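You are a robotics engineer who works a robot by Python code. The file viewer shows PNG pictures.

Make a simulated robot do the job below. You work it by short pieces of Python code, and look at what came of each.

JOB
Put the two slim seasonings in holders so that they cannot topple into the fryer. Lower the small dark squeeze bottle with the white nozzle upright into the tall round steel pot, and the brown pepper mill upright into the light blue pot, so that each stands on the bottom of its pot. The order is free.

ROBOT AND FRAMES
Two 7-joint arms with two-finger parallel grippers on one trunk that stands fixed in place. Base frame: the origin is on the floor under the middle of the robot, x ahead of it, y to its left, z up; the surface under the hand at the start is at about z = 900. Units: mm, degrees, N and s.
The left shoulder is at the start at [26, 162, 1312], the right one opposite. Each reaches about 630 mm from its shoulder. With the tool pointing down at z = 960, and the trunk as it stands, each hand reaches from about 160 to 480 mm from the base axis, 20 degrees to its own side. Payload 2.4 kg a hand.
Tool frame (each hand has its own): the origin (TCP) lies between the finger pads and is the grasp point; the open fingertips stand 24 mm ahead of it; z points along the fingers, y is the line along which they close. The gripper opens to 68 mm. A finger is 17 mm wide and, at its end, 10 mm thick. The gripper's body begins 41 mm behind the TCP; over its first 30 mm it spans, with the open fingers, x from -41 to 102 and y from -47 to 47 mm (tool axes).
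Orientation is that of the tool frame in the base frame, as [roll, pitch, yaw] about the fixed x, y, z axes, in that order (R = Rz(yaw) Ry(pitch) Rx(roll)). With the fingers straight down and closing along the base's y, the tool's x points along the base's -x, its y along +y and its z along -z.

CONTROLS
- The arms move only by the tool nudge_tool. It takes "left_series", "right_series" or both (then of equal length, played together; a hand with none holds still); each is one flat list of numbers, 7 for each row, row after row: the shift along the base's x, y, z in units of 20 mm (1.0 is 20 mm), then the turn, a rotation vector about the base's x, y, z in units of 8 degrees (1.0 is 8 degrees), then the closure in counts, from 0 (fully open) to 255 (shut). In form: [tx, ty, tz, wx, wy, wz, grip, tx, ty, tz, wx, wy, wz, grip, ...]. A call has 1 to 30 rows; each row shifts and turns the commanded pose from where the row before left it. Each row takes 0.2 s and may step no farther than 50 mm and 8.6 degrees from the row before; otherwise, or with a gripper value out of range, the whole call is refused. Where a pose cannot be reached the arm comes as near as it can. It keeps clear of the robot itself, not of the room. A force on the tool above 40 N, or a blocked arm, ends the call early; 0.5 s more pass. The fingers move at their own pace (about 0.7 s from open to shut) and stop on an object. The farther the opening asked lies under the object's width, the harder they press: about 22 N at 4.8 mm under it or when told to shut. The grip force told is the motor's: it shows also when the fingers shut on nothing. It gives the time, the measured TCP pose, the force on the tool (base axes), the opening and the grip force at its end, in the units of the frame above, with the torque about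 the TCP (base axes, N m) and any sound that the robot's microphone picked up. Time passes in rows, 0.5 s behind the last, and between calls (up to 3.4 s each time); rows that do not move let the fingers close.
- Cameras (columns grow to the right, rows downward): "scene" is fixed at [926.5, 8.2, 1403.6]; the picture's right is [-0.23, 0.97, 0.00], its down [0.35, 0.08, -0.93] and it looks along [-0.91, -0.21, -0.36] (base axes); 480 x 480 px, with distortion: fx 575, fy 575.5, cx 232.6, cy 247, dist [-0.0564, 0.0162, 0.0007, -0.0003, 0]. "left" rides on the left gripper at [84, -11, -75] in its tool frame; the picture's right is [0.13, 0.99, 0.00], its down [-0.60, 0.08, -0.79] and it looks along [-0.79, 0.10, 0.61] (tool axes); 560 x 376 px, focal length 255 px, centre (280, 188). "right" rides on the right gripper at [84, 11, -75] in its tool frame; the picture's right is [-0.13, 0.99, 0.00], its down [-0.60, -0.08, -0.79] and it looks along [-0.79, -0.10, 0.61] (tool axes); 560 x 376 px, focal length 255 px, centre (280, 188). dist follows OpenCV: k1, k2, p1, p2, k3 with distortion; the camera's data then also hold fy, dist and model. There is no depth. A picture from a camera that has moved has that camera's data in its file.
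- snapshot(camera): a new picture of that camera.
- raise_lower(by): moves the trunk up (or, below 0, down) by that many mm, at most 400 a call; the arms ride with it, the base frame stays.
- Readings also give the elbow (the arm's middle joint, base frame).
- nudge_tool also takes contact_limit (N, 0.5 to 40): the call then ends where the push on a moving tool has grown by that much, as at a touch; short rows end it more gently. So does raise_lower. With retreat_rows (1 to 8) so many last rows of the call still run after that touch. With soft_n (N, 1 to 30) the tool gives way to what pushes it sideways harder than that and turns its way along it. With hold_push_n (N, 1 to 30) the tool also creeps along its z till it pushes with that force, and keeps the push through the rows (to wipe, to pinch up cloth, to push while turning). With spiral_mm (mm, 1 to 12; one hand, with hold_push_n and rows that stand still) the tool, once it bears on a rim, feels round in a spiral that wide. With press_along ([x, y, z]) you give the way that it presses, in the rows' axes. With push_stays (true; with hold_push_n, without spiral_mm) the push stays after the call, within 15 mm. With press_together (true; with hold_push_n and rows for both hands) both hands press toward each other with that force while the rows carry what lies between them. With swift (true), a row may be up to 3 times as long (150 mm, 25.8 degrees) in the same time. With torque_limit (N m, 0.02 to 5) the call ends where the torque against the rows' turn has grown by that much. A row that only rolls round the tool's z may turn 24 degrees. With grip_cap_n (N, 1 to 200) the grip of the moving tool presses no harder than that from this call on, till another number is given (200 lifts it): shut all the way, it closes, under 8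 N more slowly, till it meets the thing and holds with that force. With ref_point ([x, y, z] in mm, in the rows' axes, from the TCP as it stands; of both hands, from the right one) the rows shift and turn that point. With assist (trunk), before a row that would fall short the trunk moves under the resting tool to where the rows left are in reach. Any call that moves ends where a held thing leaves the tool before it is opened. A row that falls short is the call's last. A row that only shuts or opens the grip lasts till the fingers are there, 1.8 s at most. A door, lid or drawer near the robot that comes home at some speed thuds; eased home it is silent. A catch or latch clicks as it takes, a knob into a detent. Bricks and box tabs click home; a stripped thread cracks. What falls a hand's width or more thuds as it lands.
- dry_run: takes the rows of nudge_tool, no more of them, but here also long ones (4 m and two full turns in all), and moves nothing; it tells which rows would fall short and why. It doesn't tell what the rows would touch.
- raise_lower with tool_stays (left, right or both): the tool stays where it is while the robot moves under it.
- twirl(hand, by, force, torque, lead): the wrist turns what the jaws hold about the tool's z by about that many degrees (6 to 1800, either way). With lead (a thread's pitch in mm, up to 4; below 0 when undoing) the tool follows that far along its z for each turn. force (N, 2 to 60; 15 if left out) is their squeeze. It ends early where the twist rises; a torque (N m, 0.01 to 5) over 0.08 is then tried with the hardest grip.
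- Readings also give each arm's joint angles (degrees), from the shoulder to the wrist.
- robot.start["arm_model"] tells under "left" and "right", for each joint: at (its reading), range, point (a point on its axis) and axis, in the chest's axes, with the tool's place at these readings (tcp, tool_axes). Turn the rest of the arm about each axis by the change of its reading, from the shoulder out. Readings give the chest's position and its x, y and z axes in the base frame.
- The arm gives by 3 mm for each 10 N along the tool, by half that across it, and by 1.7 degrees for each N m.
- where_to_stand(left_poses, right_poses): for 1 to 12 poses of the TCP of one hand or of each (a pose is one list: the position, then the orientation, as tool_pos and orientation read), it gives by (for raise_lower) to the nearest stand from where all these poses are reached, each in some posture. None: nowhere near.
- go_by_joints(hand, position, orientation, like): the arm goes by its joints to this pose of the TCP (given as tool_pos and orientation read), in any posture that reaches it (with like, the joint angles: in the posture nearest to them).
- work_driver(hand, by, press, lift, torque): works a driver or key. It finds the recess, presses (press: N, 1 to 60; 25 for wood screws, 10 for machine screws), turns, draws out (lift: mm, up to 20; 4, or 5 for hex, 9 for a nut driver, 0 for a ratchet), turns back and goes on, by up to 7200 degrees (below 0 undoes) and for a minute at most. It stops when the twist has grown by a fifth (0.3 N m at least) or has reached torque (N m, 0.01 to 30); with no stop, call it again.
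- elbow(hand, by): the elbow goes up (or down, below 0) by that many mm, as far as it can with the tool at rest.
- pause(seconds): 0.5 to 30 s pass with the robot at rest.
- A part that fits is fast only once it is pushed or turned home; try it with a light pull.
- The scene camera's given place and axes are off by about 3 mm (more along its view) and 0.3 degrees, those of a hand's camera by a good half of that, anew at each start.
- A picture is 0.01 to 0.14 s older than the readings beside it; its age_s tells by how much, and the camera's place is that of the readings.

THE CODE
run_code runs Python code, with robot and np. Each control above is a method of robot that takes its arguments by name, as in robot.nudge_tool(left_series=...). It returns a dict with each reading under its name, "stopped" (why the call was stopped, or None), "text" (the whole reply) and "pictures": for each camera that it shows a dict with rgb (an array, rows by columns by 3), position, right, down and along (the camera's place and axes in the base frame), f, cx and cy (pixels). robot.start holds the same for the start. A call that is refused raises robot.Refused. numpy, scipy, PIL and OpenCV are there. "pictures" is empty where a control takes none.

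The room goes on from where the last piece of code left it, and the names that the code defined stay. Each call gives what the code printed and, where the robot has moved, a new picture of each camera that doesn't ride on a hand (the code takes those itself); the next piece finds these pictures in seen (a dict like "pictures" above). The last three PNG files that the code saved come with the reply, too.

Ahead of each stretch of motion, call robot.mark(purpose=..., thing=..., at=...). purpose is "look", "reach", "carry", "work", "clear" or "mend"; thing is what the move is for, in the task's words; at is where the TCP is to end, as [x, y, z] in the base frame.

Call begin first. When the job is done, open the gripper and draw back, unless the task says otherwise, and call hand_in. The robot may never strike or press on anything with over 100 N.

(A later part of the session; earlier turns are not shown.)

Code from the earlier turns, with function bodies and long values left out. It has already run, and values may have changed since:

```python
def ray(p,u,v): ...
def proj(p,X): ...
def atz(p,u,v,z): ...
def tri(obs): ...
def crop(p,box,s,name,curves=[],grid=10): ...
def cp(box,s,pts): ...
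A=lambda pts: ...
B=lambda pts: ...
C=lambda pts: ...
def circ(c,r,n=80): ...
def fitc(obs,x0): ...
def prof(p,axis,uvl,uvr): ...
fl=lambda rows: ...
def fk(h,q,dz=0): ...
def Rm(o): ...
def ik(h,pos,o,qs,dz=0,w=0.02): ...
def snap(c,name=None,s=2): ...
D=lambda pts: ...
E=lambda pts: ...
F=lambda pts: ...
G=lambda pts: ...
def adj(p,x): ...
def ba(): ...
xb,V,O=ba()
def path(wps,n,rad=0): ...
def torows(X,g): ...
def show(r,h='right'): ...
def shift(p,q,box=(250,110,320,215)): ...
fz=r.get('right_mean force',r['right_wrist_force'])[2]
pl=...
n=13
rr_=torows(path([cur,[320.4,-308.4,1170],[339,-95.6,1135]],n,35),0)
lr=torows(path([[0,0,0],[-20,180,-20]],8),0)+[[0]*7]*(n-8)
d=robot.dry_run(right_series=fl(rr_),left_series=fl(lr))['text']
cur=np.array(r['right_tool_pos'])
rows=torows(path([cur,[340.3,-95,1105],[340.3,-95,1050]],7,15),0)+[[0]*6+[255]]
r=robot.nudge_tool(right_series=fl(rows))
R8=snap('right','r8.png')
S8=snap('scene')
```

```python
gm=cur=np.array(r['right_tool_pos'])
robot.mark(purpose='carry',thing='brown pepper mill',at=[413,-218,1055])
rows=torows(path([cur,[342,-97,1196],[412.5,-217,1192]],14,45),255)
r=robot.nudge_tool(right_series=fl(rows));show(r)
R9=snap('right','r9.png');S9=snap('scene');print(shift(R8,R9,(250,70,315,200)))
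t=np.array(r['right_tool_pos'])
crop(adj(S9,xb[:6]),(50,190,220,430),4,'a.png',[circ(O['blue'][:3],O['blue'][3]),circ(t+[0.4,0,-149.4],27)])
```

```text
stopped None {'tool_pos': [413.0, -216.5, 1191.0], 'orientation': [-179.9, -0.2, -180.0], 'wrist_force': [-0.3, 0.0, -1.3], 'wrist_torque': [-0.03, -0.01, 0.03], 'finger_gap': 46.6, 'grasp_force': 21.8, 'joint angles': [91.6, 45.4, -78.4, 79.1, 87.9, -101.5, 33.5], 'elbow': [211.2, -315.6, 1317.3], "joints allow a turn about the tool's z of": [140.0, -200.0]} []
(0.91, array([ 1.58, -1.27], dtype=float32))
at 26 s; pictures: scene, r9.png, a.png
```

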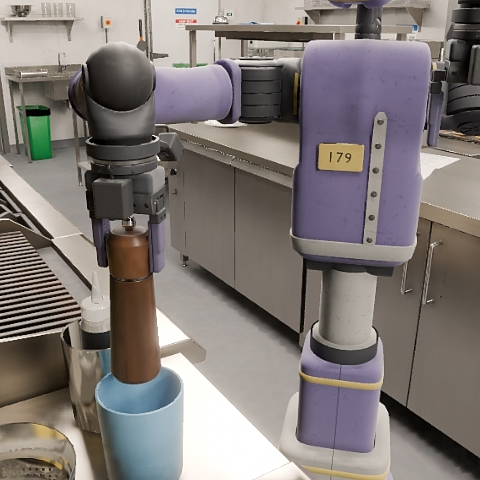

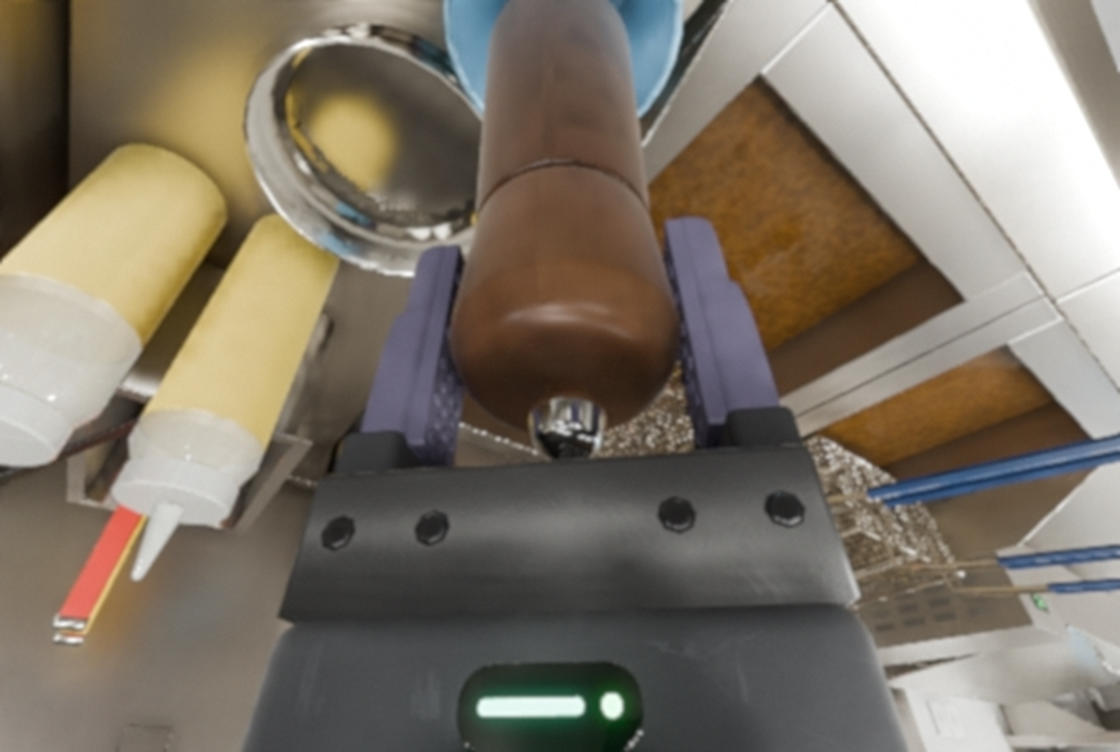

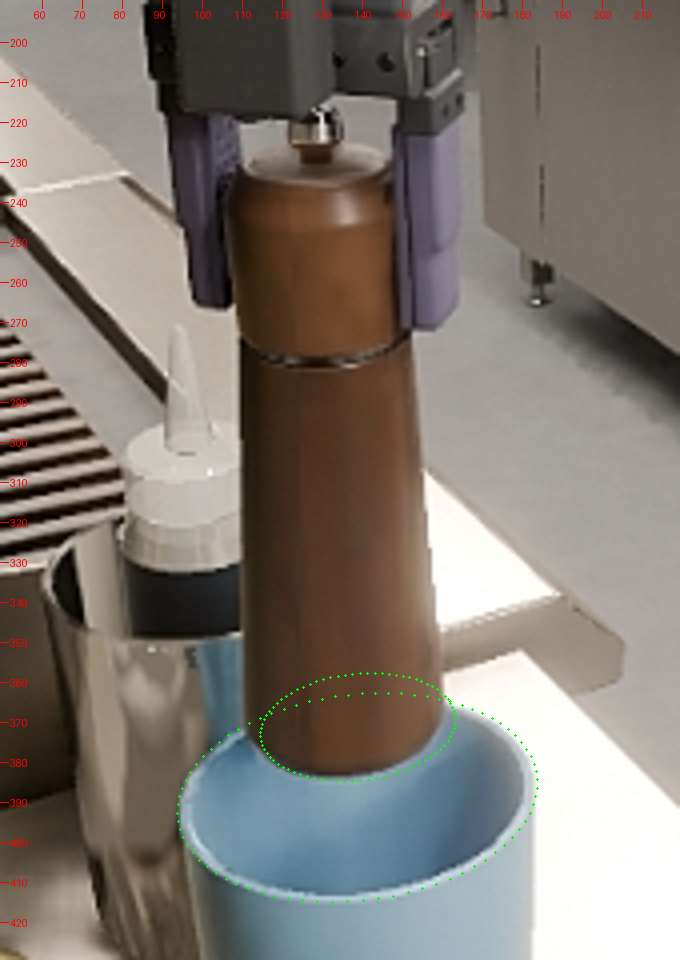

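```python
cur=np.array(r['right_tool_pos'])
r=robot.nudge_tool(right_series=fl(torows(path([cur,[413.4,-215.5,1070]],9),255)));show(r)
if r['stopped'] is None:
    r=robot.nudge_tool(right_series=fl([[0,0,-.2,0,0,0,255]]*2+[[0,0,-.1,0,0,0,255]]*8),contact_limit=4);show(r)
R10=snap('right','r10.png')
```

```text
stopped None {'tool_pos': [414.1, -216.2, 1071.1], 'orientation': [-179.9, -0.2, -180.0], 'wrist_force': [0.4, 0.7, -2.5], 'wrist_torque': [0.05, 0.03, 0.0], 'finger_gap': 46.6, 'grasp_force': 21.8, 'joint angles': [77.1, 44.4, -84.0, 76.7, 81.0, -83.7, 32.2], 'elbow': [209.7, -309.7, 1267.7], "joints allow a turn about the tool's z of": [140.0, -200.0]} []
stopped stopped in row 9 (right hand): the force on the tool changed by as much as was asked; the commanded pose now lies on the row's line, as far along as the tool got {'tool_pos': [414.0, -216.6, 1054.2], 'orientation': [-179.9, -0.3, -180.0], 'wrist_force': [1.1, -0.2, 0.0], 'wrist_torque': [-0.01, 0.01, -0.01], 'finger_gap': 46.6, 'grasp_force': 22.1, 'joint angles': [75.0, 43.5, -84.3, 75.0, 79.9, -81.5, 31.6], 'elbow': [209.2, -307.6, 1259.9], "joints allow a turn about the tool's z of": [140.0, -200.0]} []
at 30 s; pictures: scene, r10.png
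```

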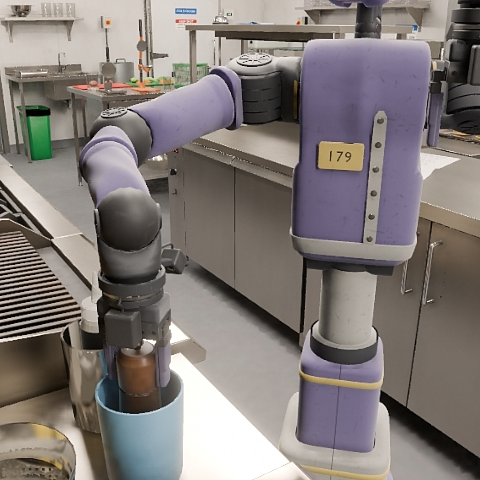

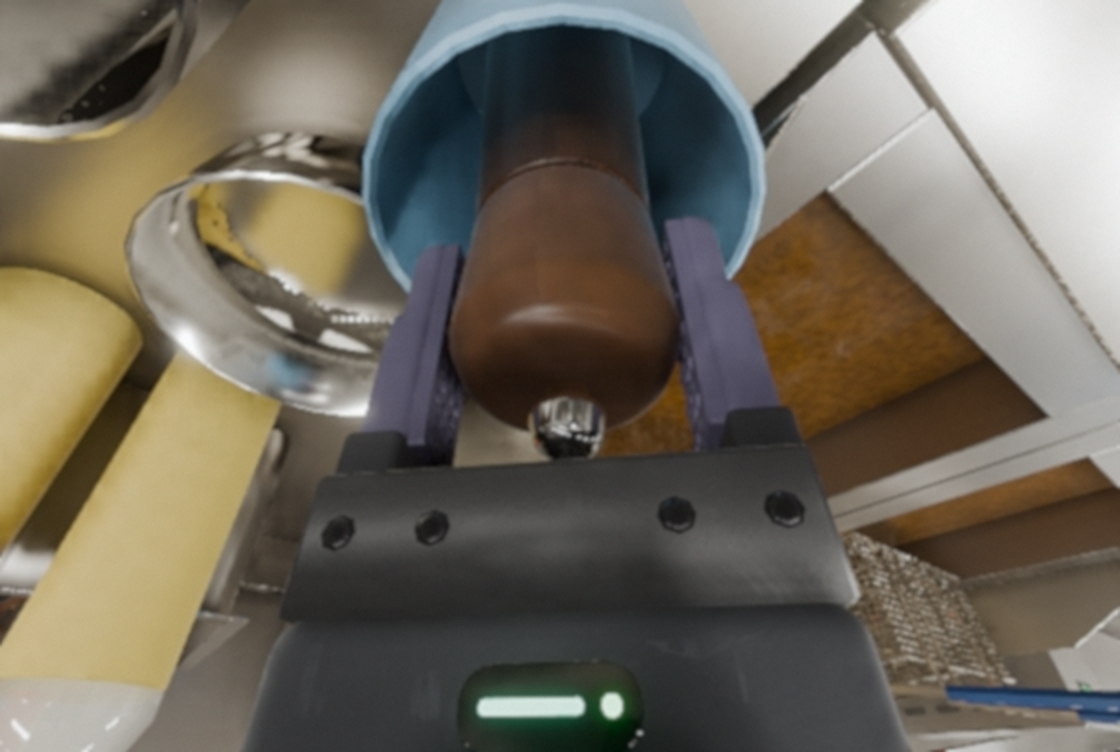

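```python
cur=np.array(r['right_tool_pos'])
robot.mark(purpose='clear',thing='brown pepper mill',at=[360,-212,1225])
rows=[[0]*7]+torows(path([cur,cur+[0,0,115],[360,-212,1225]],9,40),0)
d=robot.dry_run(right_series=fl(rows))['text'];print(d)
if 'every row' in d:
    r=robot.nudge_tool(right_series=fl(rows));show(r)
    R11=snap('right','r11.png');S11=snap('scene')
    crop(adj(S11,xb[:6]),(40,250,220,480),4,'a.png',[circ(O['blue'][:3],O['blue'][3]),circ(O['steel'][:3],O['steel'][3]),circ([414,-218,1060],24),circ([321,-308.5,1072],21)])
```

```text
every row is in reach
stopped None {'tool_pos': [359.8, -211.5, 1224.9], 'orientation': [-179.9, -0.1, 179.9], 'wrist_force': [-0.4, 0.1, 0.5], 'wrist_torque': [-0.02, 0.01, -0.01], 'finger_gap': 67.6, 'grasp_force': 0.1, 'joint angles': [93.3, 54.2, -74.2, 98.4, 93.7, -106.9, 44.9], 'elbow': [188.9, -341.4, 1328.9], "joints allow a turn about the tool's z of": [120.0, -210.0]} []
at 33 s; pictures: scene, r11.png, a.png
```

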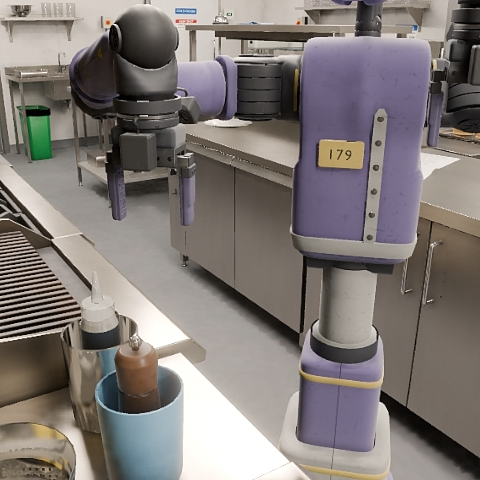

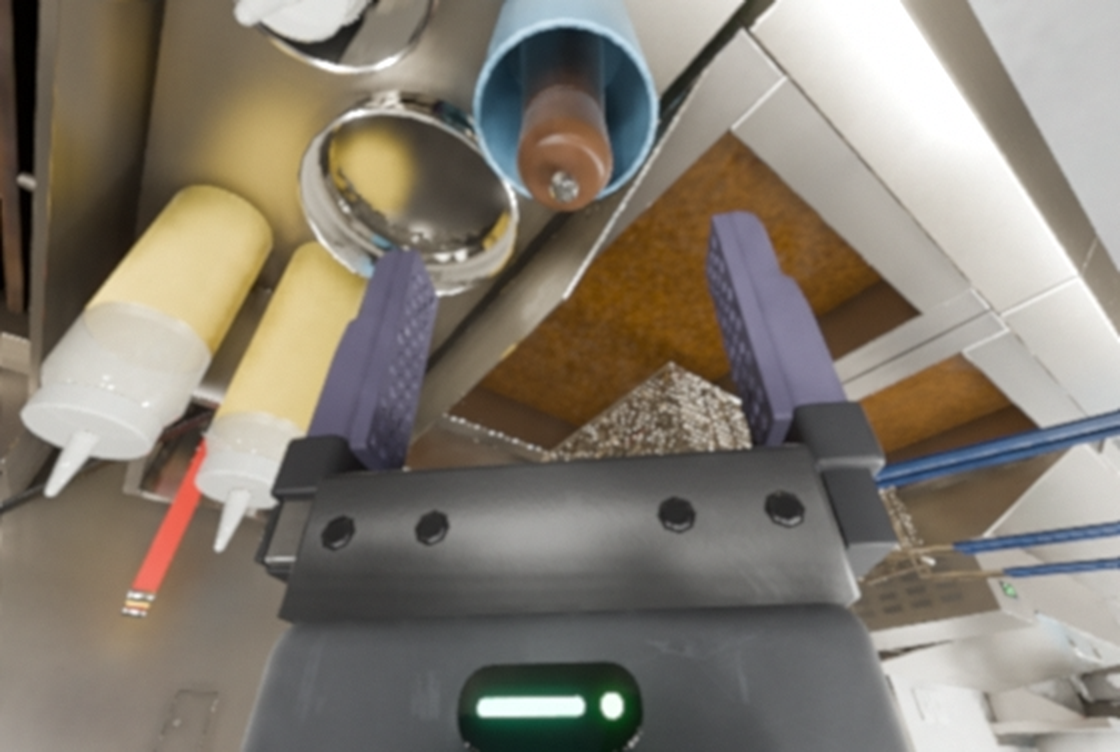

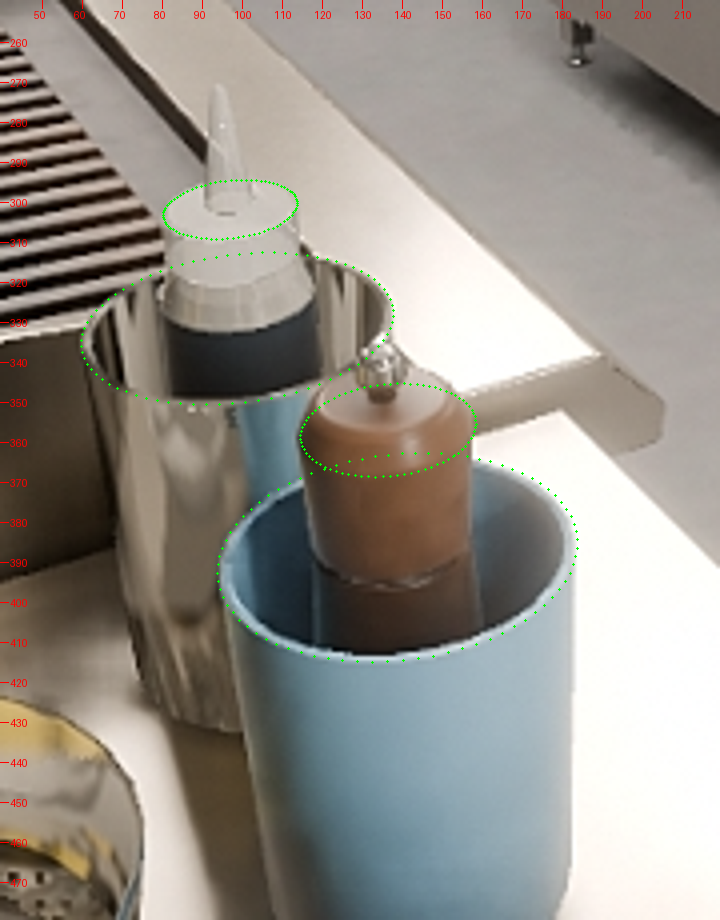

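Request:
hand_in()

```text
Handed in.
```

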